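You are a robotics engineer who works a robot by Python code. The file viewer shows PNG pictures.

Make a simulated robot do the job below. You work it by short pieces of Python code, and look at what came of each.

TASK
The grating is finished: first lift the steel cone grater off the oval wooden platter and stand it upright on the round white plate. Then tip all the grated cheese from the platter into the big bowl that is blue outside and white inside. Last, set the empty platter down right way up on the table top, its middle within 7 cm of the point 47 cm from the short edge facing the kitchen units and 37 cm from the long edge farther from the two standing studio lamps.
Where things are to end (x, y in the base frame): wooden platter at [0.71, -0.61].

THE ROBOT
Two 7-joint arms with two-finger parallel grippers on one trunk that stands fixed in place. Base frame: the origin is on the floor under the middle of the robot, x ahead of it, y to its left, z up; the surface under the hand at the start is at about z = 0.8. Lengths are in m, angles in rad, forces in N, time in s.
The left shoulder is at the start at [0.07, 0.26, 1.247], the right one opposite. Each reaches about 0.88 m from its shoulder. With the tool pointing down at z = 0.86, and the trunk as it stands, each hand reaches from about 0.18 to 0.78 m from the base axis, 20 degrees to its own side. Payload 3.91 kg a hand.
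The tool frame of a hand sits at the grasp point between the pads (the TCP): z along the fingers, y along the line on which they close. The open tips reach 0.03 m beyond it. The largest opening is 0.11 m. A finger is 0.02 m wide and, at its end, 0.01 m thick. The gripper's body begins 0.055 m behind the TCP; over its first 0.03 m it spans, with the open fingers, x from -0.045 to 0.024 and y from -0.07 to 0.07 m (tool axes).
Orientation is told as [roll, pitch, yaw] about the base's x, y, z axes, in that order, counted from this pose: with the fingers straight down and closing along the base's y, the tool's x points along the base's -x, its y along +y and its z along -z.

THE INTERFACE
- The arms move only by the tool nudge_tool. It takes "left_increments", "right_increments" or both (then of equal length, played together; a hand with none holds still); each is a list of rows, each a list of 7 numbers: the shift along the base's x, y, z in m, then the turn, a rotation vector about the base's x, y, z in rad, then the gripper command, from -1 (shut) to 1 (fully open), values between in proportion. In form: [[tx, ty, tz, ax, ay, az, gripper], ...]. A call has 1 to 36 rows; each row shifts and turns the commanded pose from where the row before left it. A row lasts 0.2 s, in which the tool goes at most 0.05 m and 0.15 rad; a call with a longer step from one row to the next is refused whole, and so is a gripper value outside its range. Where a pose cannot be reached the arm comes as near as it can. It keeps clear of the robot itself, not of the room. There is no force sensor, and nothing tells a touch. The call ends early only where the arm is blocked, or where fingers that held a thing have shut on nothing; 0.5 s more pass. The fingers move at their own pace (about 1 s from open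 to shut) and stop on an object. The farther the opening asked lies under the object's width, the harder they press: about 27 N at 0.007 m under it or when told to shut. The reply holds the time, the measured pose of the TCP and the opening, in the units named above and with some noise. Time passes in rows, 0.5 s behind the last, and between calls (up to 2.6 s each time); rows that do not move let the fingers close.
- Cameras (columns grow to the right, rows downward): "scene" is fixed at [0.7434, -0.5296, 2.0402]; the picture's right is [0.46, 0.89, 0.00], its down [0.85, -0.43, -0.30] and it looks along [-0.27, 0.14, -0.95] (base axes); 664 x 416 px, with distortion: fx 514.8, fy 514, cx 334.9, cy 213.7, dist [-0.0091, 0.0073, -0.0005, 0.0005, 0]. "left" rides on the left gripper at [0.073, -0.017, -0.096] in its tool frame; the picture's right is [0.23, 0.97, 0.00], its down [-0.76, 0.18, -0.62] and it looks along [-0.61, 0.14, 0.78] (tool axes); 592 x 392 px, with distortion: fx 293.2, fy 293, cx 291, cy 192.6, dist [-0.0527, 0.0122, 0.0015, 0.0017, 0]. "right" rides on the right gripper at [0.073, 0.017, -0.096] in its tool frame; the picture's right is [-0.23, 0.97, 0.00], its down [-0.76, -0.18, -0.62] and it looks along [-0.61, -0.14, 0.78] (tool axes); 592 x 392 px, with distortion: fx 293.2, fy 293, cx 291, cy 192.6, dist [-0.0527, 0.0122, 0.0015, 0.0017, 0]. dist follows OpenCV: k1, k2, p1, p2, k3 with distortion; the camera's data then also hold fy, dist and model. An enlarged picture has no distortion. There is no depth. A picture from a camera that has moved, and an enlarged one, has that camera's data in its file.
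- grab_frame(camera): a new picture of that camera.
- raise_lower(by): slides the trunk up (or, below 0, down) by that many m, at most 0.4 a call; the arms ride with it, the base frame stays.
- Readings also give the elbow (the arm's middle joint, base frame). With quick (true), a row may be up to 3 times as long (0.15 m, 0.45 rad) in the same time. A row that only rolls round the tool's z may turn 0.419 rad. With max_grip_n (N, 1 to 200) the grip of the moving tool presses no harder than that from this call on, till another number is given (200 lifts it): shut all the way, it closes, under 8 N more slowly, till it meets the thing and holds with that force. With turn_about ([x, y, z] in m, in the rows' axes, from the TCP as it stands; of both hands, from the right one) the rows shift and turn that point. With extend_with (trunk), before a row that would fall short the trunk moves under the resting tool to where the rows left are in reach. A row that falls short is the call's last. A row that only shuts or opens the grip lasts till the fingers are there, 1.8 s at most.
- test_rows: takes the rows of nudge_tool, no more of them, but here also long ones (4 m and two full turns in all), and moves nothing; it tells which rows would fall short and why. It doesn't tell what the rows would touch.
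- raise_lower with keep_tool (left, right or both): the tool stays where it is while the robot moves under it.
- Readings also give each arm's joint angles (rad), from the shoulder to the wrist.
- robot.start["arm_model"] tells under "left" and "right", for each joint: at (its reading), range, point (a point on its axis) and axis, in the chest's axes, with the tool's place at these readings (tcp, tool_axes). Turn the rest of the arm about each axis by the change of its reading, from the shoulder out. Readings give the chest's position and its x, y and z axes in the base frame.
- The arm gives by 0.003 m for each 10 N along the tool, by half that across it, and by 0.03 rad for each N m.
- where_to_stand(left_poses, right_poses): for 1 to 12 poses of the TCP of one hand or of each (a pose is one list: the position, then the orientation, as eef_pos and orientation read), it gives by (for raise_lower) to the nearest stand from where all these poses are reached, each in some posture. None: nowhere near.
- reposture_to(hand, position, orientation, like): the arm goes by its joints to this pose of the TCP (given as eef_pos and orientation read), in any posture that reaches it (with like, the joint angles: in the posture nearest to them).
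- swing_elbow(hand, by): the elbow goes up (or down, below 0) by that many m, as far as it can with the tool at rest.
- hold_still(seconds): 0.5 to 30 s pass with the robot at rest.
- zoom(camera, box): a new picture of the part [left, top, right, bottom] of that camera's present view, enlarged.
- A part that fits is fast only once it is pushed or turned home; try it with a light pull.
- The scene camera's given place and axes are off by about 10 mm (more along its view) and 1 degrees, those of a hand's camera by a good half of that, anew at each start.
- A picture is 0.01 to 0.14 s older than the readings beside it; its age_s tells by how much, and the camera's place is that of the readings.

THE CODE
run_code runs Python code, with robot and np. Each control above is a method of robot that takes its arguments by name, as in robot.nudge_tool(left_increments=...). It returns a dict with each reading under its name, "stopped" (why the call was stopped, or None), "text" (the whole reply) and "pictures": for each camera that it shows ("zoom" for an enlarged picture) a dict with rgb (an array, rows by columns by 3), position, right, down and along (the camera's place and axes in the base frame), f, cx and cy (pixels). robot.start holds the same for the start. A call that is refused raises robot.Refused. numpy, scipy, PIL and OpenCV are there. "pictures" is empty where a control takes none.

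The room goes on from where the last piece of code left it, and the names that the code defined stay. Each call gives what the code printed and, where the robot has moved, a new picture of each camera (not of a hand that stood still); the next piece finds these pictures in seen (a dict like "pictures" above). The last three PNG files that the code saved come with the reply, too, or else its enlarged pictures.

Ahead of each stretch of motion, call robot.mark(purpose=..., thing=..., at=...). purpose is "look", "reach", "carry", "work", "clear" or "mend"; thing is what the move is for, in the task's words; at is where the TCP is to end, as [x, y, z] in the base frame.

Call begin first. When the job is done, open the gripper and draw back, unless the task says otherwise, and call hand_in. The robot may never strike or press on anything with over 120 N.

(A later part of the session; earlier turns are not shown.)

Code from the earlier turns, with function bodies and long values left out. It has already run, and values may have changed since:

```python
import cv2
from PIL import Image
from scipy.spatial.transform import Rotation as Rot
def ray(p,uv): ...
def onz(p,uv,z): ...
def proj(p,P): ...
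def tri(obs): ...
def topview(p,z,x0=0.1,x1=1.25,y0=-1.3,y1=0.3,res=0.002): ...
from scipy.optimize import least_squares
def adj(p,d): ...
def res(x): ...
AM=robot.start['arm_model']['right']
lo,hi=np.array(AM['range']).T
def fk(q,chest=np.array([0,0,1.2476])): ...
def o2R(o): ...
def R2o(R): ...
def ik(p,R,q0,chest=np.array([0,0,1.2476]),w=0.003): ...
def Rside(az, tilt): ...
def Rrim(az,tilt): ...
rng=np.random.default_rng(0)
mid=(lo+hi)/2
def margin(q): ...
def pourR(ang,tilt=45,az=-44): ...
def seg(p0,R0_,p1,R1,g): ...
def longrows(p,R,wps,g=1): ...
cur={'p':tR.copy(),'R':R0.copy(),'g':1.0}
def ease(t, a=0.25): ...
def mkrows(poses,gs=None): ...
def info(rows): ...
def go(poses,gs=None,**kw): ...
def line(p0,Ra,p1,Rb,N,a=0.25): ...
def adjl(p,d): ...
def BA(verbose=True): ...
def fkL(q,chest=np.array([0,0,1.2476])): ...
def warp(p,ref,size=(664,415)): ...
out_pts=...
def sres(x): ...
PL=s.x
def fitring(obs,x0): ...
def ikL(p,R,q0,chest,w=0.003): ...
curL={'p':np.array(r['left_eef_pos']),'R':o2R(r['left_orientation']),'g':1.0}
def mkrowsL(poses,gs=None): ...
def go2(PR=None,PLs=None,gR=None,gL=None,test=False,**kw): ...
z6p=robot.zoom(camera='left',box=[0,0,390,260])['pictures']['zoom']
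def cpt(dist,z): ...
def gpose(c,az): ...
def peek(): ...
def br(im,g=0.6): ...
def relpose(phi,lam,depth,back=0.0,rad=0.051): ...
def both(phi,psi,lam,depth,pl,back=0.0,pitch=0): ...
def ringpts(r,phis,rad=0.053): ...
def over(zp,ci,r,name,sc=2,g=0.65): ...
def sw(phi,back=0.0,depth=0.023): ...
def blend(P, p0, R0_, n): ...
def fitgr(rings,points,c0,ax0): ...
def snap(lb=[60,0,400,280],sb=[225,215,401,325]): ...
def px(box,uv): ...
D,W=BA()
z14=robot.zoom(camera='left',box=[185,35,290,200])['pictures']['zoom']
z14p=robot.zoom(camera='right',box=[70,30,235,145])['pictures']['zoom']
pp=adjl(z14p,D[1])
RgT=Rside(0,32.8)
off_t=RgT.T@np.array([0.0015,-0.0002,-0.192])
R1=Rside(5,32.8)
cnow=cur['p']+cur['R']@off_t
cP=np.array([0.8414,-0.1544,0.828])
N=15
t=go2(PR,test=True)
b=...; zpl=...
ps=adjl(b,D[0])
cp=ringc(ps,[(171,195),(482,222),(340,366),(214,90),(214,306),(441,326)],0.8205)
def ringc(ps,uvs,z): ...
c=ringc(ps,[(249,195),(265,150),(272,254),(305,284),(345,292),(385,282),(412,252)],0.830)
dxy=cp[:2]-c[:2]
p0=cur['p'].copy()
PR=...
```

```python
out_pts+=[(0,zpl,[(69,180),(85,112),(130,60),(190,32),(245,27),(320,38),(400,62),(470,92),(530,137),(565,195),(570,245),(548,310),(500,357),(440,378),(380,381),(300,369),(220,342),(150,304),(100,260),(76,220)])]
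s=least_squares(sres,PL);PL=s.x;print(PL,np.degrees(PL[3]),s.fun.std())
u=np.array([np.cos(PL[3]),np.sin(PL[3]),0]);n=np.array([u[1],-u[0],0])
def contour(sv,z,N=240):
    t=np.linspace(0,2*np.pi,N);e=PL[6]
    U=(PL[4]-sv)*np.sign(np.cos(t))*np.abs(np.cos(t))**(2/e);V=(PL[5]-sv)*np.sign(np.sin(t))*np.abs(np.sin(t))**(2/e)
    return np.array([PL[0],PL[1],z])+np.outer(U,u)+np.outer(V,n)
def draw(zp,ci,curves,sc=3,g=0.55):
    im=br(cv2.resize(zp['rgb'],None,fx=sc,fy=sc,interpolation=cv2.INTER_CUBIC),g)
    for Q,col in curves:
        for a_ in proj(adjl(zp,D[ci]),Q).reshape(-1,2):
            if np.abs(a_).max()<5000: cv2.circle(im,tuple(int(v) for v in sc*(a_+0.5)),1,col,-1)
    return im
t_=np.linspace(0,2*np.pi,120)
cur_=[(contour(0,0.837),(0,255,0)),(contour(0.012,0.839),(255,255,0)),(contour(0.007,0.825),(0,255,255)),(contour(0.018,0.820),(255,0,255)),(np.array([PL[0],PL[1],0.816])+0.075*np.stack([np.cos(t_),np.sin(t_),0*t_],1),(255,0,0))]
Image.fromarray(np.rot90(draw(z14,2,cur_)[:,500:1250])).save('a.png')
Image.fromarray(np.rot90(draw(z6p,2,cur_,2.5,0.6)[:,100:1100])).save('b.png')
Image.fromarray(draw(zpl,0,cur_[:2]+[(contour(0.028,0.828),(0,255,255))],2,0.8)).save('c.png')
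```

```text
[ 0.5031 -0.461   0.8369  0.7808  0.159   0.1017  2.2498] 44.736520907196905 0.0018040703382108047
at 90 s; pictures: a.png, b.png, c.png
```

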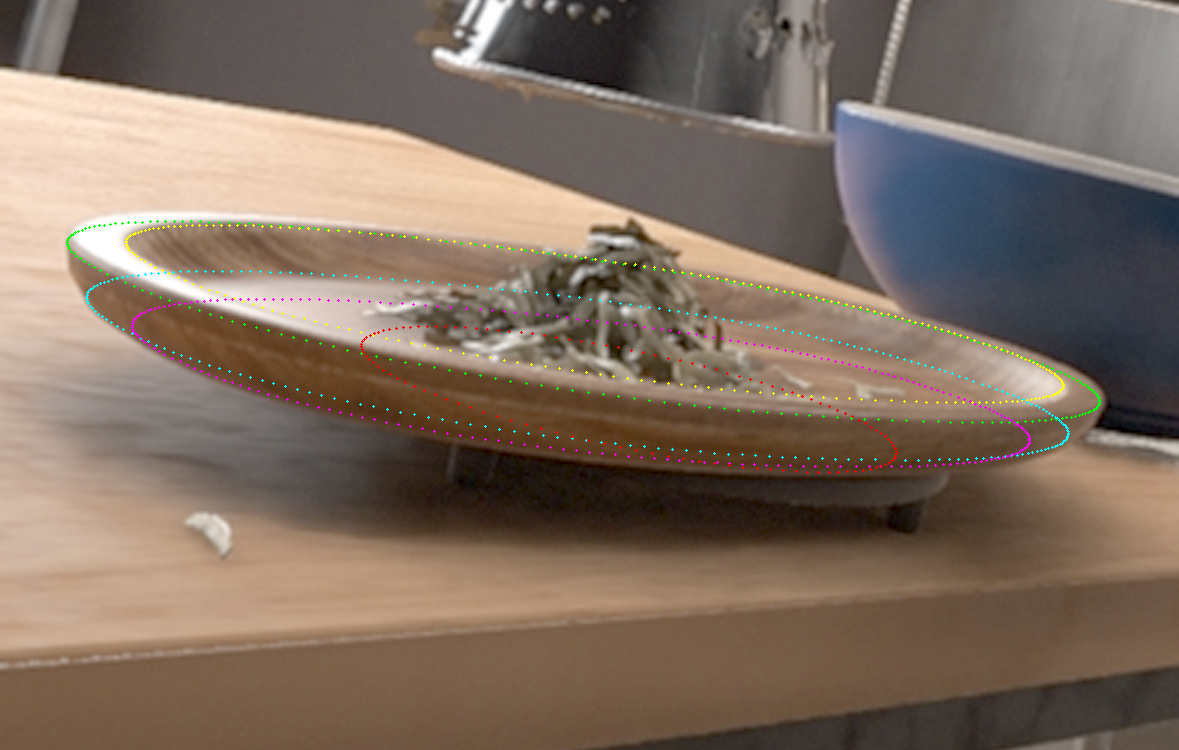

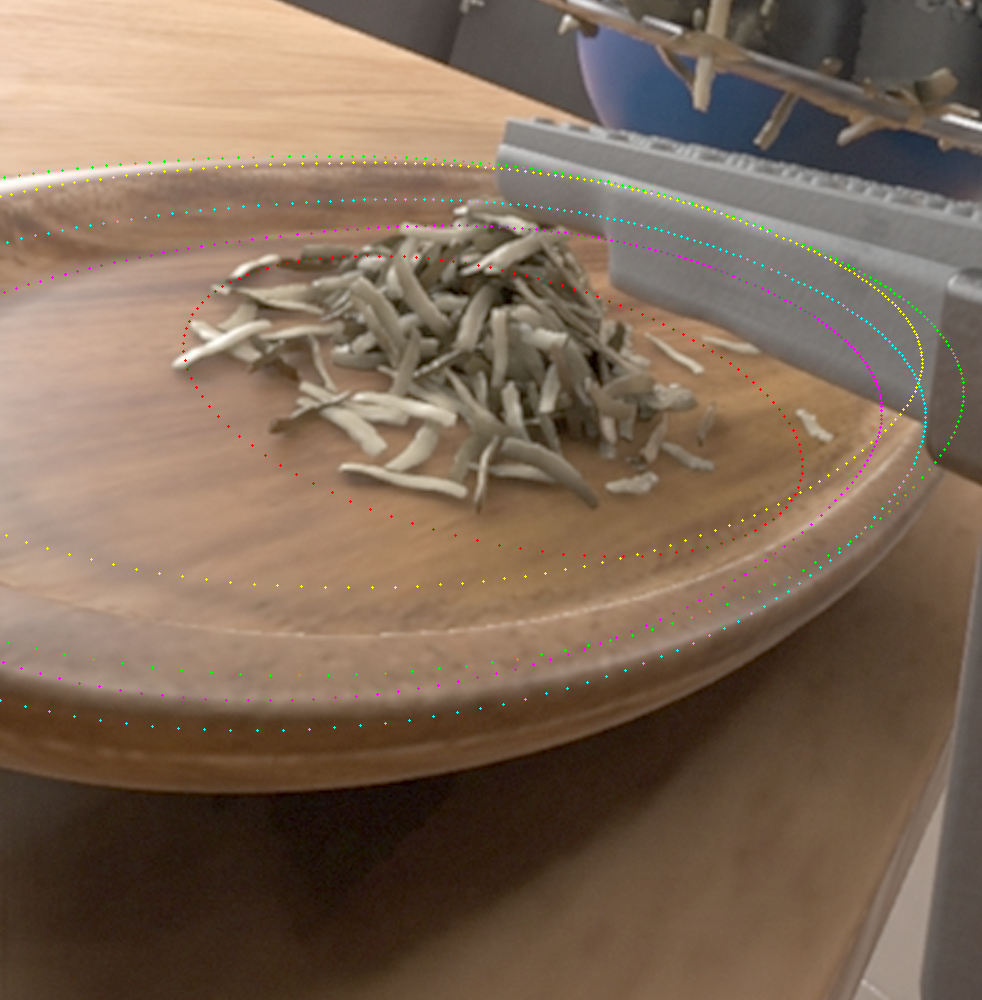

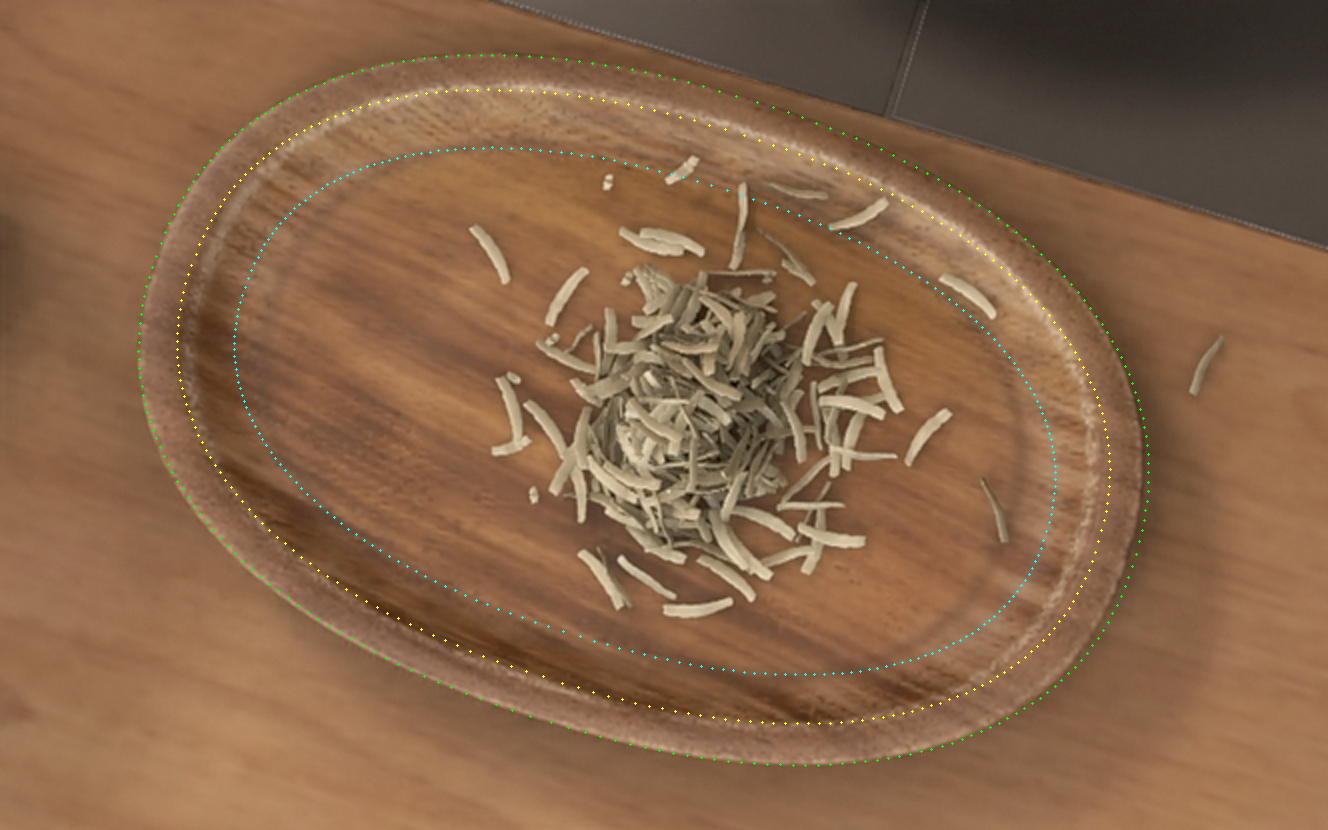

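```python
PC0=np.array([PL[0],PL[1],0.838]);AZ=np.degrees(np.arctan2(n[1],n[0]));print(AZ)
BW=W['bowl'][:3].copy()
def Rgr(az,tilt,side): return Rrim(az,tilt)@(np.eye(3) if side>0 else np.diag([-1.,-1,1]))
def pourpose(ang,az,side,rel=33,lipn=-0.03,lipu=-0.02,lipz=0.92):
    a_=np.array([np.cos(np.radians(az)),np.sin(np.radians(az)),0]);u_=np.array([-a_[1],a_[0],0])
    lip=BW+lipn*a_+lipu*u_;lip[2]=lipz
    t=np.radians(ang)
    return lip-0.21*(a_*np.cos(t)-np.array([0,0,1.])*np.sin(t)),Rgr(az,rel+ang,side)
for side in (1,-1):
  for cz in (1.28,1.36):
   for azp in (-45,-62):
    chx=np.array([0,0,cz]);q=np.array([0.5,0.8,-1.2,2.0,-0.3,-1.5,-2.4 if side>0 else 0.7]);print('side',side,cz,azp)
    for nm,(p,R) in [('pre',(PC0-0.16*n+[0,0,0.03],Rgr(AZ,33,side))),('g',(PC0-0.107*n,Rgr(AZ,33,side))),('up',(PC0-0.107*n+[0,0,0.1],Rgr(AZ,33,side)))]+[(str(a_),pourpose(a_,azp,side)) for a_ in (0,30,60,90,115)]+[('down',(np.array([0.71,-0.61,0.825])-0.107*n,Rgr(AZ,36,side)))]:
        q,e=ik(p,R,q,chx)
        if nm in('pre','up','0','60','115','down'): print('  ',nm,q.round(2),round(e,4),round(margin(q),2))
```

```text
-45.2634790928031
side 1 1.28 -45
   pre [ 0.57  0.85 -1.43  2.19 -0.43 -2.01 -2.23] 0.0003 0.0
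   up [ 0.63  0.99 -1.31  2.3  -0.19 -1.94 -2.59] 0.0001 0.07
   0 [-0.06  1.47 -1.26  2.39 -1.47 -2.01 -0.85] 0.0131 0.0
   60 [ 0.4   2.14 -0.8   1.96 -1.1   0.4  -2.22] 0.0001 0.37
   115 [-1.15  2.2  -0.52  0.64  0.2   2.01 -1.67] 0.0842 0.0
   down [-1.15  2.57  0.03  1.74 -0.31 -0.6  -1.4 ] 0.1528 0.0
side 1 1.28 -62
   pre [ 0.57  0.85 -1.43  2.19 -0.43 -2.01 -2.23] 0.0003 0.0
   up [ 0.63  0.99 -1.31  2.3  -0.19 -1.94 -2.59] 0.0001 0.07
   0 [ 0.36  1.43 -1.56  2.48 -0.5  -1.94 -1.68] 0.0001 0.04
   60 [-0.31  2.55 -0.98  2.05 -0.05  0.48 -1.6 ] 0.0001 0.02
   115 [-1.15  2.09 -0.37  0.61  0.01  2.01 -1.57] 0.0833 0.0
   down [-1.15  2.57  0.03  1.74 -0.31 -0.6  -1.4 ] 0.1528 0.0
side 1 1.36 -45
   pre [ 0.64  0.75 -1.64  1.94 -0.54 -1.88 -1.93] 0.0001 0.12
   up [ 0.71  0.92 -1.55  2.09 -0.35 -1.83 -2.24] 0.0001 0.18
   0 [ 0.85  1.13 -2.57  2.1  -1.07 -2.01 -0.71] 0.0065 0.0
   60 [ 1.16  1.86 -1.29  1.9  -1.47  0.11 -2.3 ] 0.0001 0.0
   115 [-1.15  2.16 -0.49  0.77  0.31  1.84 -1.55] 0.1102 0.0
   down [-1.15  2.49  0.02  1.76 -0.23 -0.59 -1.5 ] 0.2224 0.0
side 1 1.36 -62
   pre [ 0.64  0.75 -1.64  1.94 -0.54 -1.88 -1.93] 0.0001 0.12
   up [ 0.71  0.92 -1.55  2.09 -0.35 -1.83 -2.24] 0.0001 0.18
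   0 [ 0.52  1.25 -1.84  2.22 -0.57 -1.89 -1.47] 0.0001 0.11
   60 [ 0.92  1.81 -1.08  1.97 -1.39  0.13 -1.86] 0.0001 0.07
   115 [-1.15  2.02 -0.31  0.7   0.17  1.9  -1.39] 0.1005 0.0
   down [-1.15  2.49  0.02  1.76 -0.23 -0.59 -1.5 ] 0.2224 0.0
side -1 1.28 -45
   pre [ 0.57  0.85 -1.43  2.19 -0.43 -2.01  0.91] 0.0003 0.0
   up [ 0.63  0.99 -1.31  2.3  -0.19 -1.94  0.55] 0.0001 0.07
   0 [-0.06  1.47 -1.26  2.39 -1.47 -2.01  2.29] 0.0132 0.0
   60 [ 0.4   2.14 -0.8   1.96 -1.1   0.4   0.92] 0.0001 0.37
   115 [-1.15  2.2  -0.52  0.64  0.2   2.01  1.47] 0.0841 0.0
   down [-1.15  2.57  0.03  1.74 -0.31 -0.6   1.74] 0.1529 0.0
side -1 1.28 -62
   pre [ 0.57  0.85 -1.43  2.19 -0.43 -2.01  0.91] 0.0003 0.0
   up [ 0.63  0.99 -1.31  2.3  -0.19 -1.94  0.55] 0.0001 0.07
   0 [ 0.36  1.43 -1.56  2.48 -0.5  -1.94  1.46] 0.0001 0.04
   60 [-0.31  2.55 -0.98  2.05 -0.05  0.48  1.54] 0.0001 0.02
   115 [-1.15  2.09 -0.37  0.61  0.01  2.01  1.57] 0.0832 0.0
   down [-1.15  2.57  0.03  1.74 -0.31 -0.6   1.74] 0.1529 0.0
side -1 1.36 -45
   pre [ 0.64  0.75 -1.65  1.94 -0.53 -1.88  1.21] 0.0001 0.12
   up [ 0.71  0.92 -1.56  2.09 -0.35 -1.83  0.9 ] 0.0001 0.18
   0 [ 0.85  1.13 -2.57  2.1  -1.07 -2.01  2.44] 0.0065 0.0
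   60 [ 1.16  1.86 -1.29  1.9  -1.47  0.11  0.85] 0.0001 0.0
   115 [-1.15  2.16 -0.49  0.77  0.31  1.84  1.59] 0.11 0.0
   down [-1.15  2.49  0.02  1.76 -0.23 -0.59  1.64] 0.2224 0.0
side -1 1.36 -62
   pre [ 0.64  0.75 -1.65  1.94 -0.53 -1.88  1.21] 0.0001 0.12
   up [ 0.71  0.92 -1.56  2.09 -0.35 -1.83  0.9 ] 0.0001 0.18
   0 [ 0.53  1.25 -1.85  2.22 -0.57 -1.89  1.68] 0.0001 0.11
   60 [ 0.93  1.81 -1.09  1.97 -1.4   0.13  1.28] 0.0001 0.07
   115 [-1.15  2.02 -0.31  0.7   0.17  1.9   1.75] 0.1003 0.0
   down [-1.15  2.49  0.02  1.76 -0.23 -0.59  1.64] 0.2224 0.0
at 90 s; pictures: none, as the robot has not moved
```

```python
AX=[np.array(a_)/np.linalg.norm(a_) for a_ in AM['axis']];PT=[np.array(p_) for p_ in AM['point']]
KS=[np.array([[0,-a_[2],a_[1]],[a_[2],0,-a_[0]],[-a_[1],a_[0],0]]) for a_ in AX];K2=[k@k for k in KS];I3=np.eye(3);TCP0=np.array(AM['tcp']);TA=np.array(AM['tool_axes']).T;AT=np.array(AM['at'])
def fk(q,chest=np.array([0,0,1.2476])):
    R=I3;t=np.zeros(3);P=[];d=q-AT;sn=np.sin(d);cs=1-np.cos(d)
    for i in range(7):
        p=PT[i];P.append(R@p+t+chest);Ri=I3+sn[i]*KS[i]+cs[i]*K2[i];t=R@(p-Ri@p)+t;R=R@Ri
    return R@TCP0+t+chest,R@TA,np.array(P)
# platter frame: X = n (away from grip), Y = u, Z up, origin at the middle of the rim plane
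tt=np.linspace(0,2*np.pi,721)
OUT=np.stack([PL[5]*np.sign(np.cos(tt))*np.abs(np.cos(tt))**(2/PL[6]),PL[4]*np.sign(np.sin(tt))*np.abs(np.sin(tt))**(2/PL[6]),0*tt],1)
def platpose(ang,az,gam,lipn=-0.03,lipu=0.0,lipz=0.92):
    RP=Rot.from_euler('ZYZ',[az,ang,-gam],degrees=True).as_matrix()
    g=np.radians(gam);lipP=OUT[np.argmax(OUT@[np.cos(g),np.sin(g),0])]
    a_=np.array([np.cos(np.radians(az)),np.sin(np.radians(az)),0]);u_=np.array([-a_[1],a_[0],0])
    lip=BW+lipn*a_+lipu*u_;lip[2]=lipz
    return lip-RP@lipP,RP
gP=np.array([-0.107,0,0.0])
def tool(cP,RP,side=-1,rel=33): return cP+RP@gP,RP@Rgr(0,rel,side)
def ikm(p,R,chx,k=8):
    out=[]
    for i in range(k):
        q0=rng.uniform(lo,hi)
        def f(q):
            a,b,_=fk(q,chx);return np.concatenate([a-p,0.2*(b-R).ravel(),0.004*((q-mid)/(hi-lo)*2)**5])
        s=least_squares(f,q0,bounds=(lo,hi),max_nfev=60);out.append((np.linalg.norm(s.fun[:12])-0.002*margin(s.x),s.x))
    return min(out,key=lambda x:x[0])
for gam in (0,-35):
  for az in (-20,-45,-70,-100):
    for cz in (1.25,1.35):
        p,R=tool(*platpose(105,az,gam));e,q=ikm(p,R,np.array([0,0,cz]),6);print(gam,az,cz,q.round(2),round(e,4),round(margin(q),2))
```

```text
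0 -20 1.25 [ 1.88  0.71  2.36  0.64 -0.11  1.9   0.71] 0.0001 0.1
0 -20 1.35 [ 1.55  0.75  2.57  0.43 -0.42  1.91  0.48] 0.0008 0.0
0 -45 1.25 [ 2.    0.88  2.56  0.6  -0.    2.01  1.26] 0.0221 0.0
0 -45 1.35 [ 1.64  0.81  2.57  0.53 -0.68  2.01  0.52] 0.0419 0.0
0 -70 1.25 [-0.98  2.08 -0.39  0.61  0.    2.01  1.76] 0.0261 0.0
0 -70 1.35 [-1.15  2.01 -0.23  0.67  0.1   1.84  1.84] 0.0361 0.0
0 -100 1.25 [-0.73  1.9  -0.3   0.62 -0.04  1.92  2.25] 0.0002 0.08
0 -100 1.35 [-1.15  1.83  0.05  0.61 -0.02  1.79  2.18] 0.0067 0.0
-35 -20 1.25 [-1.03  2.24 -0.55  0.76  0.    2.01  0.75] 0.0611 0.0
-35 -20 1.35 [-1.15  2.12 -0.33  0.74  0.22  1.95  1.03] 0.0671 0.0
-35 -45 1.25 [-0.83  1.99 -0.3   0.71  0.    2.01  1.31] 0.0527 0.0
-35 -45 1.35 [-1.15  1.93 -0.06  0.66  0.03  1.95  1.27] 0.0545 0.0
-35 -70 1.25 [-0.82  1.8  -0.01  0.55 -0.    2.01  1.74] 0.0118 0.0
-35 -70 1.35 [-1.15  1.76  0.2   0.63 -0.08  1.84  1.54] 0.026 0.0
-35 -100 1.25 [-0.6   1.51  0.19  0.6   1.3   1.87 -2.91] -0.0 0.09
-35 -100 1.35 [ 0.7   1.67 -1.29  0.9  -0.52  1.41  1.53] -0.0012 0.6
at 90 s; pictures: none, as the robot has not moved
```

```python
def ikc(p,R,q0,chx):
    def f(q):
        a,b,_=fk(q,chx);return np.concatenate([a-p,0.2*(b-R).ravel(),0.004*((q-mid)/(hi-lo)*2)**5,0.002*(q-q0)])
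    s=least_squares(f,np.clip(q0,lo+1e-3,hi-1e-3),bounds=(lo,hi),max_nfev=80);return s.x,np.linalg.norm(s.fun[:12])
RP0=Rot.from_euler('z',AZ,degrees=True).as_matrix()
for gam,az in ((0,-115),(0,-125),(-15,-110),(-15,-120),(-30,-110)):
  for cz in (1.30,1.36):
    chx=np.array([0,0,cz]);q=np.array([0.64,0.75,-1.65,1.94,-0.53,-1.88,1.21]);ms=[];es=[]
    c0,R0p=platpose(0,az,gam,lipz=0.935)
    seq=[(PC0-0.05*n+[0,0,0.03],RP0),(PC0,RP0),(PC0+[0,0,0.1],RP0)]+line(PC0+[0,0,0.1],RP0,c0,R0p,3)+[platpose(a_,az,gam) for a_ in (20,40,60,80,100,115)]
    for cP_,RP in seq:
        q,e=ikc(*tool(cP_,RP),q,chx);ms.append(margin(q));es.append(e)
    print(gam,az,cz,np.round(ms,2),round(max(es),4),q.round(2))
```

```text
0 -115 1.3 [0.04 0.23 0.1  0.   0.   0.   0.   0.   0.   0.   0.   0.  ] 0.1475 [ 1.04  1.26  1.23  0.03  0.   -2.01 -0.69]
0 -115 1.36 [0.14 0.33 0.18 0.01 0.   0.   0.   0.   0.   0.   0.   0.  ] 0.1113 [ 0.84  1.22  1.39  0.03  0.   -2.01 -0.75]
0 -125 1.3 [0.04 0.23 0.1  0.   0.   0.   0.   0.   0.   0.   0.   0.  ] 0.1346 [ 0.97  1.29  1.39  0.03  0.   -2.01 -0.58]
0 -125 1.36 [0.14 0.33 0.18 0.   0.   0.   0.   0.   0.   0.   0.   0.  ] 0.0993 [ 0.75  1.24  1.56  0.03  0.01 -2.01 -0.66]
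-15 -110 1.3 [0.04 0.23 0.1  0.   0.   0.   0.   0.   0.   0.   0.   0.  ] 0.1131 [ 1.05  1.27  1.35  0.03  0.   -2.01 -0.82]
-15 -110 1.36 [0.14 0.33 0.18 0.09 0.   0.   0.   0.   0.   0.   0.   0.  ] 0.1181 [ 0.83  1.23  1.53  0.03 -0.   -2.01 -0.88]
-15 -120 1.3 [0.04 0.23 0.1  0.   0.   0.   0.   0.   0.   0.   0.   0.  ] 0.1291 [ 1.05  1.3   1.33  0.03  0.21 -2.01 -0.92]
-15 -120 1.36 [0.14 0.33 0.18 0.08 0.   0.   0.   0.   0.   0.   0.   0.  ] 0.0988 [ 0.9   1.24  1.31  0.04  0.55 -2.01 -1.32]
-30 -110 1.3 [0.04 0.23 0.1  0.04 0.   0.   0.   0.   0.   0.   0.   0.  ] 0.1383 [ 0.97  1.3   1.48  0.03  0.25 -2.01 -1.17]
-30 -110 1.36 [0.14 0.33 0.18 0.14 0.09 0.07 0.16 0.02 0.   0.   0.   0.  ] 0.1086 [ 0.83  1.25  1.48  0.03  0.54 -2.01 -1.53]
at 90 s; pictures: none, as the robot has not moved
```

```python
def emul(gam,az,cz,angs=(20,40,60,75,90,100,110,120),side=-1):
    dz=np.array([0,0,1.0756-cz])
    c0,R0p=platpose(0,az,gam,lipz=0.935)
    seq=[(PC0-0.05*n+[0,0,0.03],RP0),(PC0,RP0),(PC0+[0,0,0.1],RP0),(c0,R0p)]+[platpose(a_,az,gam) for a_ in angs]
    wp=[(cur['p']-0.08*cur['R'][:,2],cur['R']),(np.array([0.55,-0.25,1.0])+dz,Rside(-20,33)@Rot.from_euler('z',-side*0.8).as_matrix())]+[(tool(*x,side)[0]+dz,tool(*x,side)[1]) for x in seq]
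    return robot.test_rows(right_increments=longrows(cur['p'],cur['R'],wp,-1))['text'][:190]
for gam,az in ((0,-62),(-30,-90),(-45,-100),(-45,-110),(-60,-115),(-90,-140)):
    for cz in (1.28,1.35): print(gam,az,cz,emul(gam,az,cz))
```

```text
0 -62 1.28 right hand would fall short: row 3, 4, 5, 6, 7, 8, 9, 10, 11, 12, 13, 14 (row 3: the arm would meet the robot's body; short by 0.199 m and 0.925 rad; no clear posture reaches the last pose f
0 -62 1.35 right hand would fall short: row 8, 9, 10, 11, 12, 13, 14 (row 8: joint 4 at its end (1 is at the shoulder); short by 0.071 m and 0.332 rad; no clear posture reaches the last pose from here;
-30 -90 1.28 right hand would fall short: row 3, 4, 5, 6, 7, 8, 9, 10, 11, 12, 13, 14 (row 3: the arm would meet the robot's body; short by 0.199 m and 0.925 rad; no clear posture reaches the last pose f
-30 -90 1.35 right hand would fall short: row 8, 9, 10, 11, 12, 13, 14 (row 8: the arm would meet the robot's body; short by 0.015 m and 0.07 rad; no clear posture reaches the last pose from here; with e
-45 -100 1.28 right hand would fall short: row 3, 4, 5, 6, 7, 8, 9, 10, 11, 12, 13, 14 (row 3: the arm would meet the robot's body; short by 0.199 m and 0.925 rad; another posture of the arm reaches the l
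-45 -100 1.35 right hand would fall short: row 8, 9, 10, 11, 12, 13, 14 (row 8: the arm can't take that pose from this posture; short by 0.071 m and 0.332 rad; the last pose is in reach with the trunk mov
-45 -110 1.28 right hand would fall short: row 3, 4, 5, 6, 7, 8, 9, 10, 11, 12, 13, 14 (row 3: the arm would meet the robot's body; short by 0.199 m and 0.925 rad; another posture of the arm reaches the l
-45 -110 1.35 right hand would fall short: row 9, 10, 11, 12, 13, 14 (row 9: joint 6 at its end (1 is at the shoulder); short by 0.054 m and 0.244 rad; another posture of the arm reaches the last pose; wi
-60 -115 1.28 right hand would fall short: row 3, 4, 5, 6, 7, 8, 9, 10, 11, 12, 13, 14 (row 3: the arm would meet the robot's body; short by 0.199 m and 0.925 rad; another posture of the arm reaches the l
-60 -115 1.35 every row is in reach
-90 -140 1.28 right hand would fall short: row 3, 4, 5, 6, 7, 8, 9, 10, 11, 12, 13, 14 (row 3: the arm would meet the robot's body; short by 0.199 m and 0.925 rad; another posture of the arm reaches the l
-90 -140 1.35 right hand would fall short: row 8, 9, 10, 11, 12, 13, 14 (row 8: joint 3, 5 at its end (1 is at the shoulder); short by 0.034 m and 0.209 rad; another posture of the arm reaches the last po
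at 90 s; pictures: scene
```

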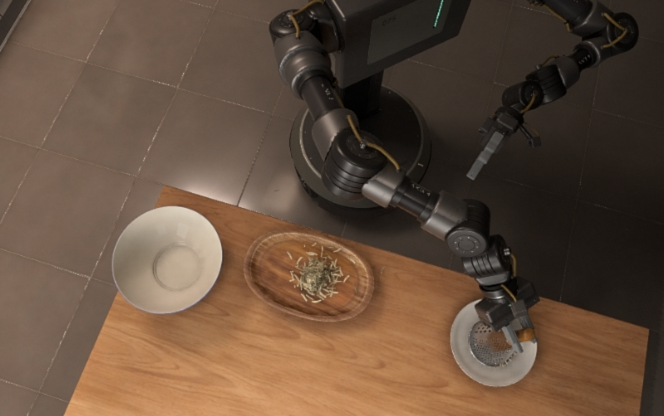

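```python
def plat_from_q(q,chx,side=-1,rel=33):
    p,R,_=fk(q,chx);RP=R@Rgr(0,rel,side).T;return p-RP@gP,RP
angs=np.array([0,12,25,40,55,70,85,100,112])
def optpour(cz,gam0,az0,wt=1.0):
    chx=np.array([0,0,cz]);K=len(angs)
    q=np.array([0.7,1.67,-1.29,0.9,-0.52,1.41,1.53]);Q=[]
    for a_ in angs[::-1]:
        q,e=ikc(*tool(*platpose(a_,az0,gam0)),q,chx);Q.append(q)
    Q=np.array(Q[::-1])
    x0=np.c_[Q,np.full(K,np.radians(az0)),np.full(K,np.radians(gam0))]
    def f(x):
        x=x.reshape(K,9);rr=[]
        for k in range(K):
            p,R=tool(*platpose(angs[k],np.degrees(x[k,7]),np.degrees(x[k,8])));a,b,_=fk(x[k,:7],chx)
            rr+=list(100*(a-p))+list(20*(b-R).ravel())+list(4*np.maximum(0,0.3-np.minimum(x[k,:7]-lo,hi-x[k,:7])))+[wt*np.sin(x[k,8])*np.sin(np.radians(angs[k]))]
        d=np.diff(x,axis=0);rr+=list(0.7*d[:,:7].ravel())+list(2*d[:,7:].ravel())
        return np.array(rr)
    s=least_squares(f,x0.ravel(),max_nfev=40);x=s.x.reshape(K,9);print('cz',cz,'cost',round(s.cost,2))
    for k in range(K): print(angs[k],np.degrees(x[k,7:]).round(0),x[k,:7].round(2),round(margin(x[k,:7]),2))
    return x
X1=optpour(1.35,-55,-110,0.8)
X2=optpour(1.30,-55,-110,0.8)
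```

```text
cz 1.35 cost 1.88
0 [-111.  -56.] [ 0.72  1.14 -1.68  2.09 -0.31 -1.71  1.06] 0.29
12 [-111.  -56.] [ 0.79  1.31 -1.67  2.25 -0.27 -1.54  1.11] 0.27
25 [-111.  -56.] [ 1.04  1.48 -1.76  2.35 -0.52 -1.27  1.43] 0.17
40 [-110.  -54.] [ 1.23  1.75 -1.79  2.36 -0.44 -0.85  1.38] 0.15
55 [-109.  -53.] [ 1.41  1.98 -1.79  2.26 -0.47 -0.36  1.38] 0.26
70 [-110.  -53.] [ 1.56  2.1  -1.79  2.05 -0.53  0.07  1.4 ] 0.46
85 [-110.  -52.] [ 1.67  2.12 -1.83  1.78 -0.57  0.45  1.43] 0.45
100 [-111.  -52.] [ 1.79  2.08 -1.94  1.45 -0.58  0.82  1.45] 0.49
112 [-113.  -52.] [ 1.93  2.02 -2.12  1.16 -0.55  1.1   1.51] 0.45
cz 1.3 cost 6.96
0 [-128.  -28.] [ 1.49  0.44 -2.48  1.25 -1.53 -0.25  2.73] -0.06
12 [-125.  -26.] [ 1.7   0.63 -2.45  1.62 -1.48 -0.32  2.83] -0.01
25 [-103.  -50.] [ 1.8   1.44 -2.28  2.5  -1.27 -1.12  2.11] 0.01
40 [-105.  -48.] [ 1.45  1.77 -1.6   2.44 -1.04 -0.66  1.74] 0.08
55 [-106.  -49.] [ 1.4   1.99 -1.5   2.28 -0.79 -0.23  1.56] 0.23
70 [-109.  -51.] [ 1.46  2.1  -1.54  2.07 -0.66  0.14  1.51] 0.44
85 [-110.  -52.] [ 1.52  2.12 -1.61  1.81 -0.6   0.49  1.53] 0.44
100 [-112.  -51.] [ 1.62  2.09 -1.74  1.51 -0.56  0.82  1.58] 0.48
112 [-114.  -51.] [ 1.75  2.04 -1.91  1.25 -0.52  1.08  1.64] 0.53
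at 90 s; pictures: none, as the robot has not moved
```

```python
p0=cur['p']-[0,0,0.001];R=cur['R'];p1=p0-0.11*R[:,2]+[0,0,-0.02]
robot.mark(purpose='clear',thing='steel cone grater',at=[float(v) for v in p1])
r=go2([(p0,R)]*3+line(p0,R,p1,R,6,0.35),None,[-1,-0.45,0.0,0.1,0.1,0.1,0.1,0.1,0.1])
b2=robot.zoom(camera='scene',box=[420,285,570,400])['pictures']['zoom']
```

```text
stopped: None t 93.7 chest [0.0009, -0.0002, 1.0759]
right [0.7465, -0.1648, 1.0404] err [0.0005 0.0002 0.0018] rerr [-0.0049 -0.0001  0.0028] w 0.0609 q [2.053, 0.389, -1.993, 1.527, -0.85, -0.414, -0.562] elbow [0.3948, -0.3787, 1.2326]
at 94 s; pictures: scene, right, 191_zoom.png
```

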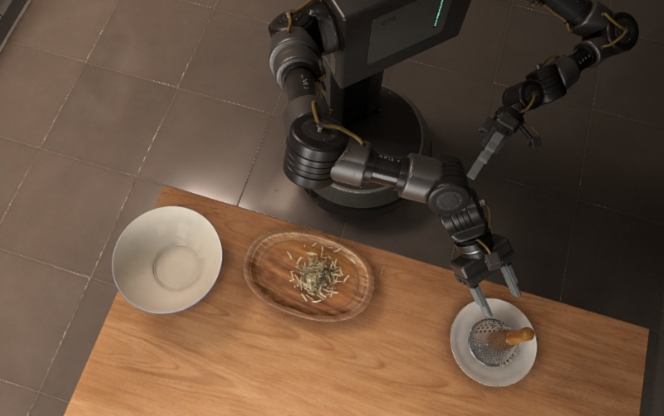

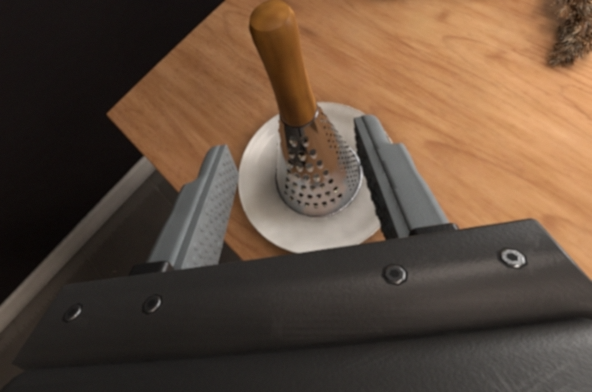

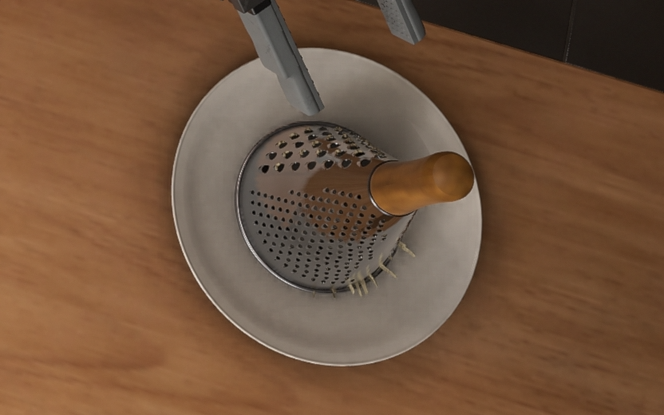

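```python
SH=W['stray'].copy()
robot.mark(purpose='mend',thing='shred of grated cheese on the table',at=[float(SH[0]),float(SH[1]),0.831])
r=robot.raise_lower(by=0.29,keep_tool='both');print(r['text'])
cur.update(p=np.array(r['right_eef_pos']),R=o2R(r['right_orientation']));curL.update(p=np.array(r['left_eef_pos']),R=o2R(r['left_orientation']))
ch=np.array(r['chest position'])
E=onz(adjl(zpl,D[0]),[(597,197),(611,168)],0.8025);print(E,np.degrees(np.arctan2(*(E[0]-E[1])[[1,0]])))
Rs=Rside(-53,90);p1=np.array([SH[0],SH[1],0.875]);cc=p1+[0,0,0.09]
N=13
PR=[((1-s_)**2*cur['p']+2*s_*(1-s_)*cc+s_**2*p1,b_) for s_,(a_,b_) in zip(ease(np.arange(1,N+1)/N,0.25),line(cur['p'],cur['R'],p1,Rs,N,0.2))]
t=go2(PR,test=True)
if t.startswith('every') and r['stopped'] is None:
    r=go2(PR,None,list(np.linspace(0.1,-0.65,N)))
    a=robot.zoom(camera='right',box=[190,20,430,180])['pictures']['zoom']
    b=robot.zoom(camera='left',box=[180,20,330,120])['pictures']['zoom']
```

```text
time_s: 98.6
left_eef_pos: [0.47, 0.0191, 0.9296]
left_orientation: [1.482, -0.008, -2.652]
left_grip_width: 0.11
left_joint angles: [0.59, 0.553, -1.576, 1.59, 0.356, 0.161, -0.829]
left_elbow: [0.2568, 0.4327, 1.0851]
right_eef_pos: [0.7463, -0.1649, 1.038]
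right_orientation: [0.009, 0.998, -3.044]
right_grip_width: 0.0609
right_joint angles: [1.564, 0.319, -2.246, 1.379, -0.279, -0.705, -0.766]
right_elbow: [0.4378, -0.3566, 1.3441]
trunk travel left (down, up): [-0.877, 0.063]
chest position: [0.0002, -0.0002, 1.3653]
chest axes: [[1.0, 0.0, -0.0002], [0.0, 1.0, 0.0], [0.0002, 0.0, 1.0]]
[[ 0.577  -0.3025  0.8025]
 [ 0.5648 -0.2853  0.8025]] -54.67778135519948
[(13, np.float64(0.0389), np.float64(0.134))] every row is in reach
stopped: None t 101.7 chest [0.0007, -0.0007, 1.3676]
right [0.5724, -0.2938, 0.8782] err [0.0005 0.0012 0.0032] rerr [ 0.0008  0.0006 -0.0056] w 0.0195 q [1.281, 0.48, -1.871, 1.141, -1.072, -0.059, 0.044] elbow [0.3987, -0.4116, 1.2609]
at 102 s; pictures: scene, right, 196_zoom.png, 197_zoom.png
```

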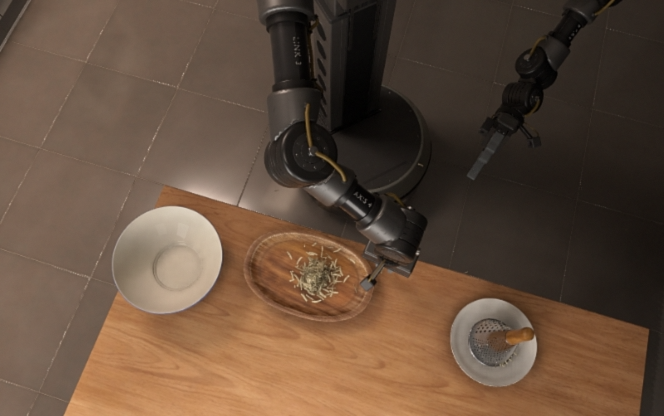

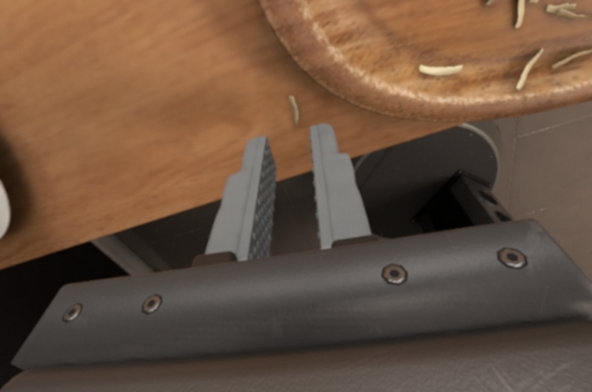

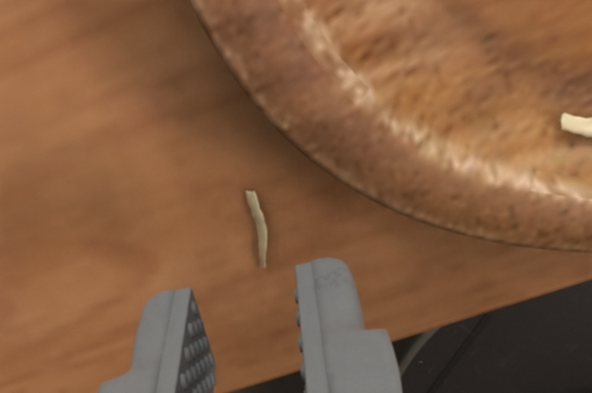

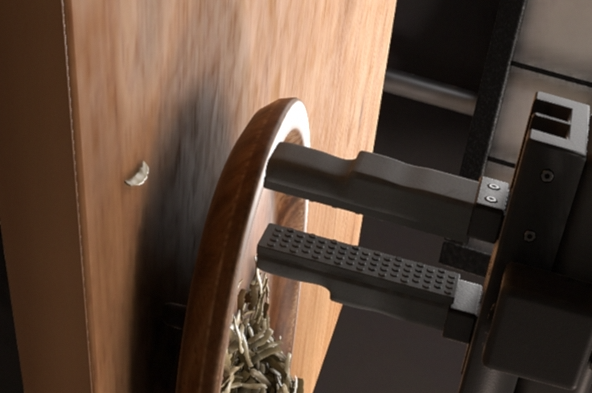

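```python
p=np.array(r['right_eef_pos']);R=o2R(r['right_orientation']);V15=dict(seen)
pl=adjl(b,D[2]);pr=adjl(a,D[1])
print(proj(pl,[p+0.03*R[:,2],SH]))
X,e=tri([(pl,(137,174)),(pr,(258,228))]);print(X,e)
def at_range(pc,uv,xy):
    v=ray(pc,uv)[0];o=pc['position'];return o+v*np.linalg.norm(np.array(xy)-o[:2])/np.linalg.norm(v[:2])
print('tip',at_range(pl,(269,205),p[:2]),'shred',at_range(pl,(137,174),X[:2]))
rim=onz(pr,[(250,92),(300,152),(360,194),(420,220),(500,243)],0.837);print(((rim-X)@Rs)[:,:2])
print(((contour(0,0.837)-X)@Rs)[np.argsort(np.linalg.norm(contour(0,0.837)-X,axis=1))[:5],:2])
print('tips',onz(pr,[(190,289),(297,266)],p[2]-0.03)-p,[R@[0.0105,s_*0.0107,0] for s_ in(-1,1)])
```

```text
[[261.4196 204.755 ]
 [139.3304 173.588 ]]
[ 0.571  -0.2929  0.8023] [0.0001, 0.0001]
tip [ 0.573  -0.2937  0.8509] shred [ 0.5711 -0.2929  0.8023]
[[ 0.041   0.0078]
 [ 0.028   0.0149]
 [ 0.0169  0.0254]
 [ 0.0085  0.0369]
 [-0.0005  0.0532]]
[[0.0219 0.0222]
 [0.0239 0.0202]
 [0.0199 0.0243]
 [0.026  0.0182]
 [0.018  0.0266]]
tips [[ 0.0142  0.0007 -0.03  ]
 [-0.0038 -0.0129 -0.03  ]] [array([ 0.0149, -0.002 , -0.    ]), array([-0.0023, -0.0148, -0.    ])]
at 102 s; pictures: none, as the robot has not moved
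```

```python
p1=cur['p']+[-0.0012,0.0006,-0.046]
r=go2(line(cur['p'],cur['R'],p1,Rs,6,0.4),None,-0.72)
a=robot.zoom(camera='right',box=[220,100,370,200])['pictures']['zoom']
b=robot.zoom(camera='left',box=[185,35,275,95])['pictures']['zoom']
```

```text
stopped: None t 103.1 chest [0.0004, -0.0012, 1.3676]
right [0.5724, -0.2937, 0.8299] err [0.0017 0.0007 0.0009] rerr [ 0.0008  0.0006 -0.0056] w 0.0158 q [1.196, 0.412, -1.895, 0.974, -0.988, -0.031, -0.031] elbow [0.4001, -0.3849, 1.2261]
at 103 s; pictures: scene, right, 200_zoom.png, 201_zoom.png
```

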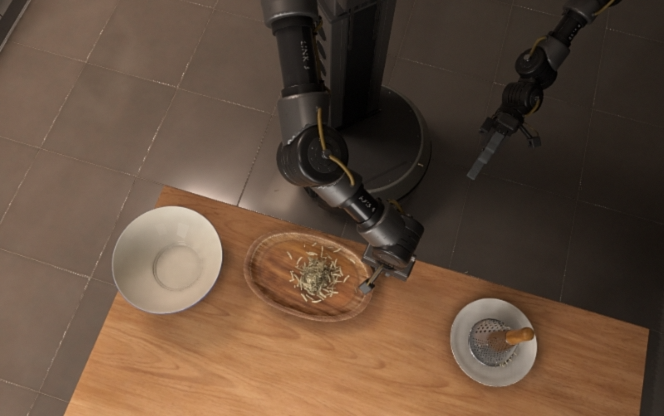

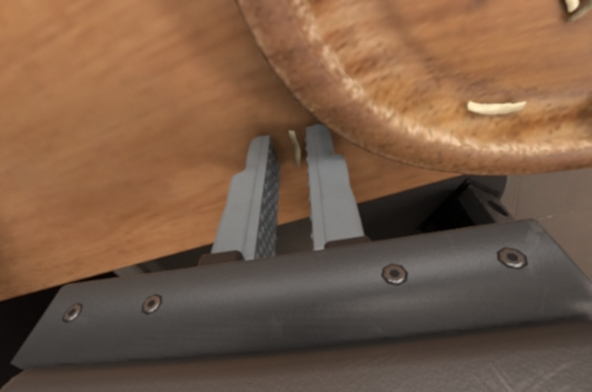

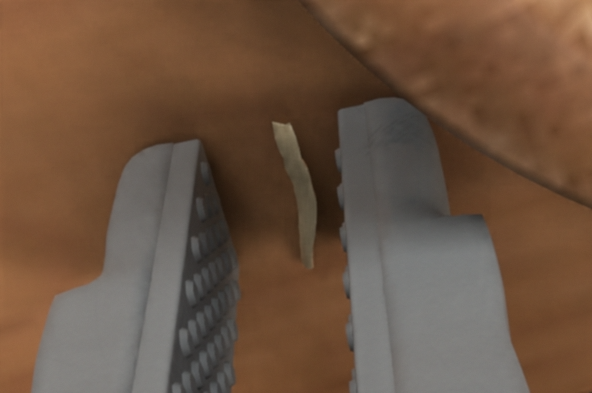

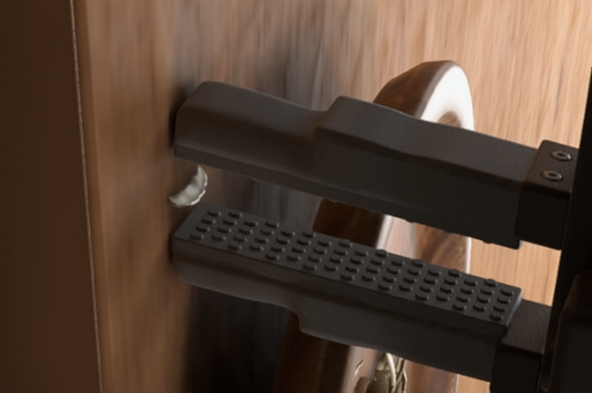

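```python
p1=cur['p']+[-0.001,-0.0008,-0.0008]
r=go2([(p1,Rs),(p1,Rs)]+line(p1,Rs,p1+[0,0,0.05],Rs,4,0.4),None,[-0.72]+[-1]*5,max_grip_n=8)
a=robot.zoom(camera='right',box=[220,80,385,190])['pictures']['zoom']
```

```text
stopped: None t 105.3 chest [0.0003, -0.0011, 1.3676]
right [0.5692, -0.2945, 0.8808] err [-0.0005  0.0007  0.0026] rerr [-0.0008 -0.0006 -0.0056] w 0.0 q [1.293, 0.489, -1.89, 1.171, -1.063, -0.058, 0.066] elbow [0.4014, -0.4134, 1.2633]
at 106 s; pictures: scene, right, 204_zoom.png
```

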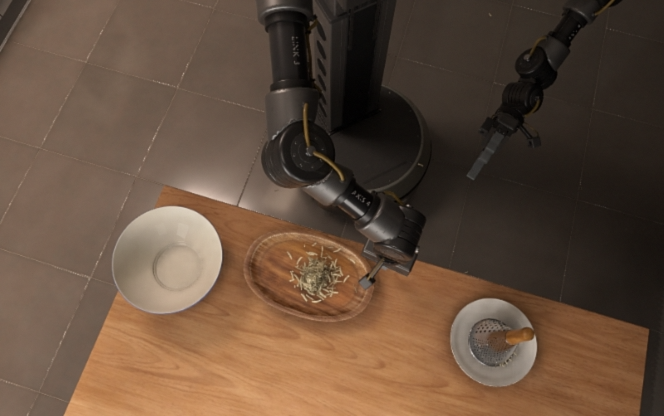

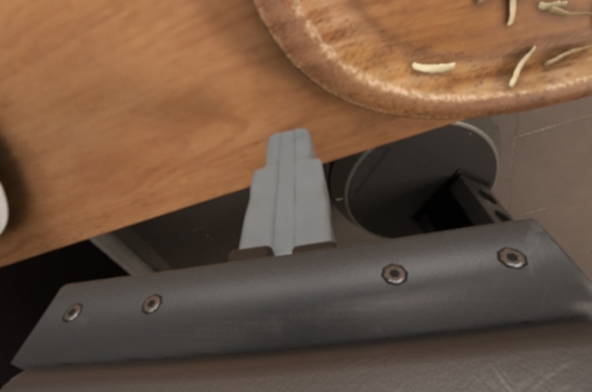

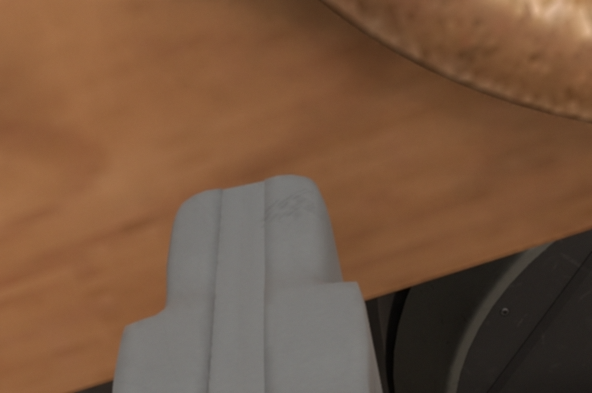

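```python
b=robot.zoom(camera='left',box=[180,20,330,120])['pictures']['zoom']
c_=robot.zoom(camera='scene',box=[240,200,500,380])['pictures']['zoom']
d__=robot.zoom(camera='right',box=[150,160,330,280])['pictures']['zoom']
```

```text
at 108 s; pictures: 206_zoom.png, 207_zoom.png, 208_zoom.png
```

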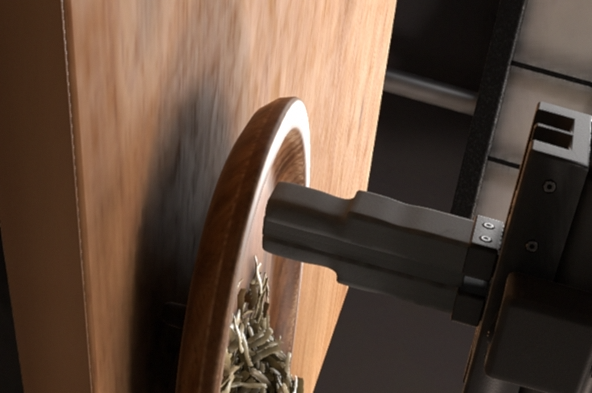

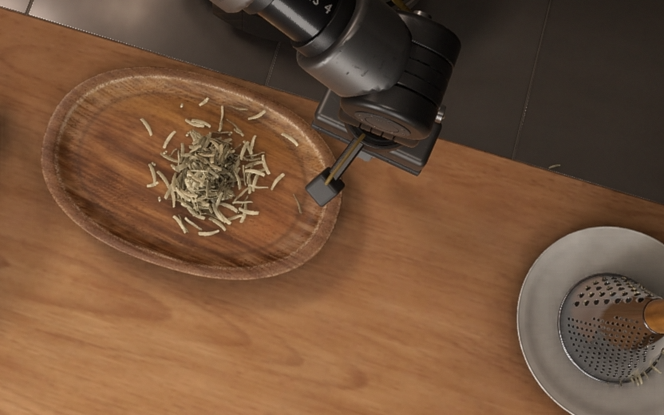

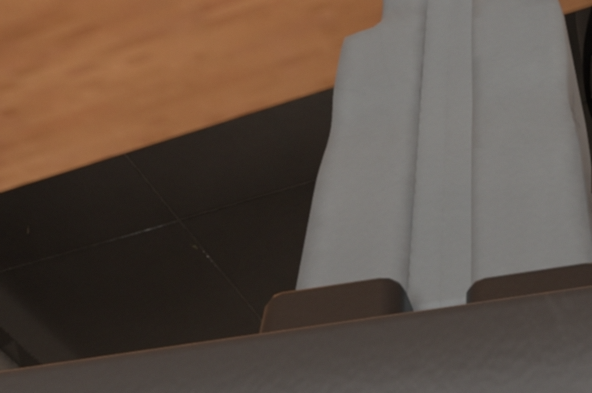

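```python
p1=np.array([0.560,-0.398,0.868])
r=go2(line(cur['p'],Rs,p1,Rs,5,0.35)+[(p1,Rs)],None,[-1]*5+[-0.45],max_grip_n=200)
a=robot.zoom(camera='right',box=[190,30,430,190])['pictures']['zoom']
```

```text
stopped: None t 109.5 chest [0.0001, -0.001, 1.3676]
right [0.5602, -0.3994, 0.8695] err [ 0.0002 -0.0014  0.0015] rerr [ 0.0008  0.0006 -0.0036] w 0.03 q [1.274, 0.642, -1.916, 1.098, -1.0, 0.016, -0.14] elbow [0.3753, -0.4615, 1.2627]
at 110 s; pictures: scene, right, 210_zoom.png
```

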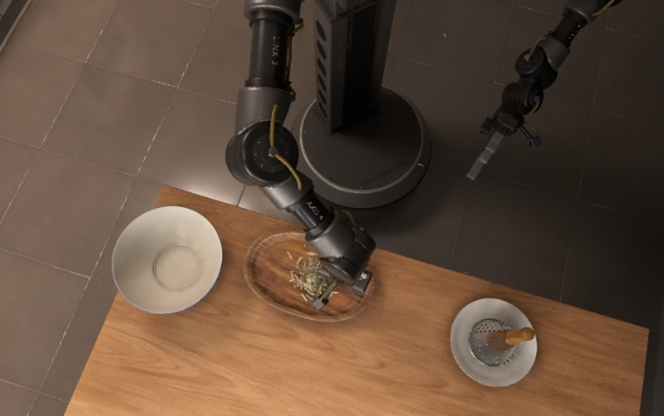

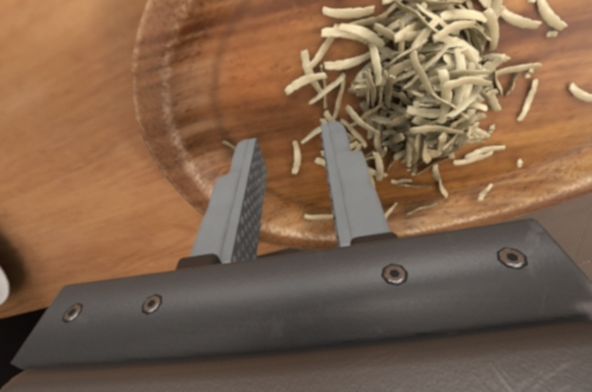

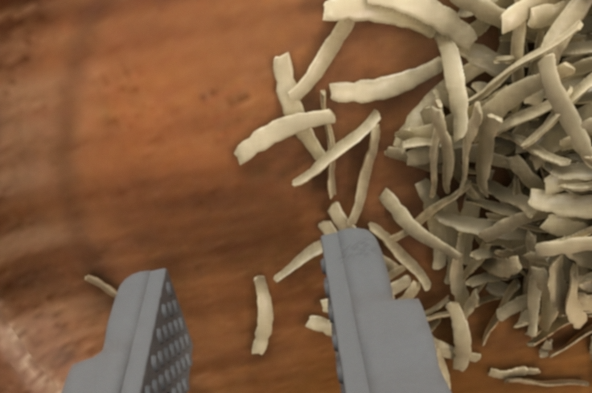

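```python
V16=dict(seen)
REL=30;GAZ=AZ-3.5;Rgp=Rgr(GAZ,REL,-1);ag=np.array([np.cos(np.radians(GAZ)),np.sin(np.radians(GAZ)),0])
Ug=0.025;edge=PC0+Ug*u-PL[5]*(1-(Ug/PL[4])**PL[6])**(1/PL[6])*n;print(edge)
Gp=edge+0.010*ag;Gp[2]=0.829;Gp=Gp-0.015*Rgp[:,2];print(Gp)
pre=Gp-0.05*ag+[0,0,0.018]
N=16;cc=np.array([0.43,-0.33,0.925])
PR=[((1-s_)**2*cur['p']+2*s_*(1-s_)*cc+s_**2*pre,b_) for s_,(a_,b_) in zip(ease(np.arange(1,N+1)/N,0.25),line(cur['p'],cur['R'],pre,Rgp,N,0.2))]
print([(round(((p_+0.03*R_[:,2])-PC0)@n,3),round((p_+0.03*R_[:,2])[2]-0.026*abs(R_[2,1])-0.01*abs(R_[2,0]),3)) for p_,R_ in PR])
t=go2(PR+[(Gp,Rgp)],test=True)
if t.startswith('every'):
    robot.mark(purpose='reach',thing='oval wooden platter',at=[float(v) for v in Gp])
    r=go2(PR,None,-0.38)
    r17=r
    a=robot.zoom(camera='right',box=[150,40,450,240])['pictures']['zoom']
    b=robot.zoom(camera='left',box=[185,120,305,200])['pictures']['zoom']
```

```text
[ 0.4498 -0.3716  0.838 ]
[ 0.4478 -0.3694  0.8365]
[(np.float64(-0.007), np.float64(0.839)), (np.float64(-0.015), np.float64(0.841)), (np.float64(-0.027), np.float64(0.844)), (np.float64(-0.042), np.float64(0.848)), (np.float64(-0.059), np.float64(0.852)), (np.float64(-0.073), np.float64(0.854)), (np.float64(-0.086), np.float64(0.854)), (np.float64(-0.097), np.float64(0.853)), (np.float64(-0.106), np.float64(0.85)), (np.float64(-0.114), np.float64(0.846)), (np.float64(-0.12), np.float64(0.841)), (np.float64(-0.124), np.float64(0.834)), (np.float64(-0.127), np.float64(0.827)), (np.float64(-0.128), np.float64(0.822)), (np.float64(-0.128), np.float64(0.818)), (np.float64(-0.128), np.float64(0.817))]
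[(17, np.float64(0.0531), np.float64(0.138))] every row is in reach
stopped: None t 114.3 chest [0.0002, -0.001, 1.3672]
right [0.4146, -0.3308, 0.8562] err [-0.0003  0.001   0.0017] rerr [ 0.0015 -0.0014  0.0003] w 0.034 q [0.567, 0.637, -1.489, 1.765, -0.709, -1.916, 1.302] elbow [0.2448, -0.4613, 1.0968]
at 114 s; pictures: scene, right, 214_zoom.png, 215_zoom.png
```

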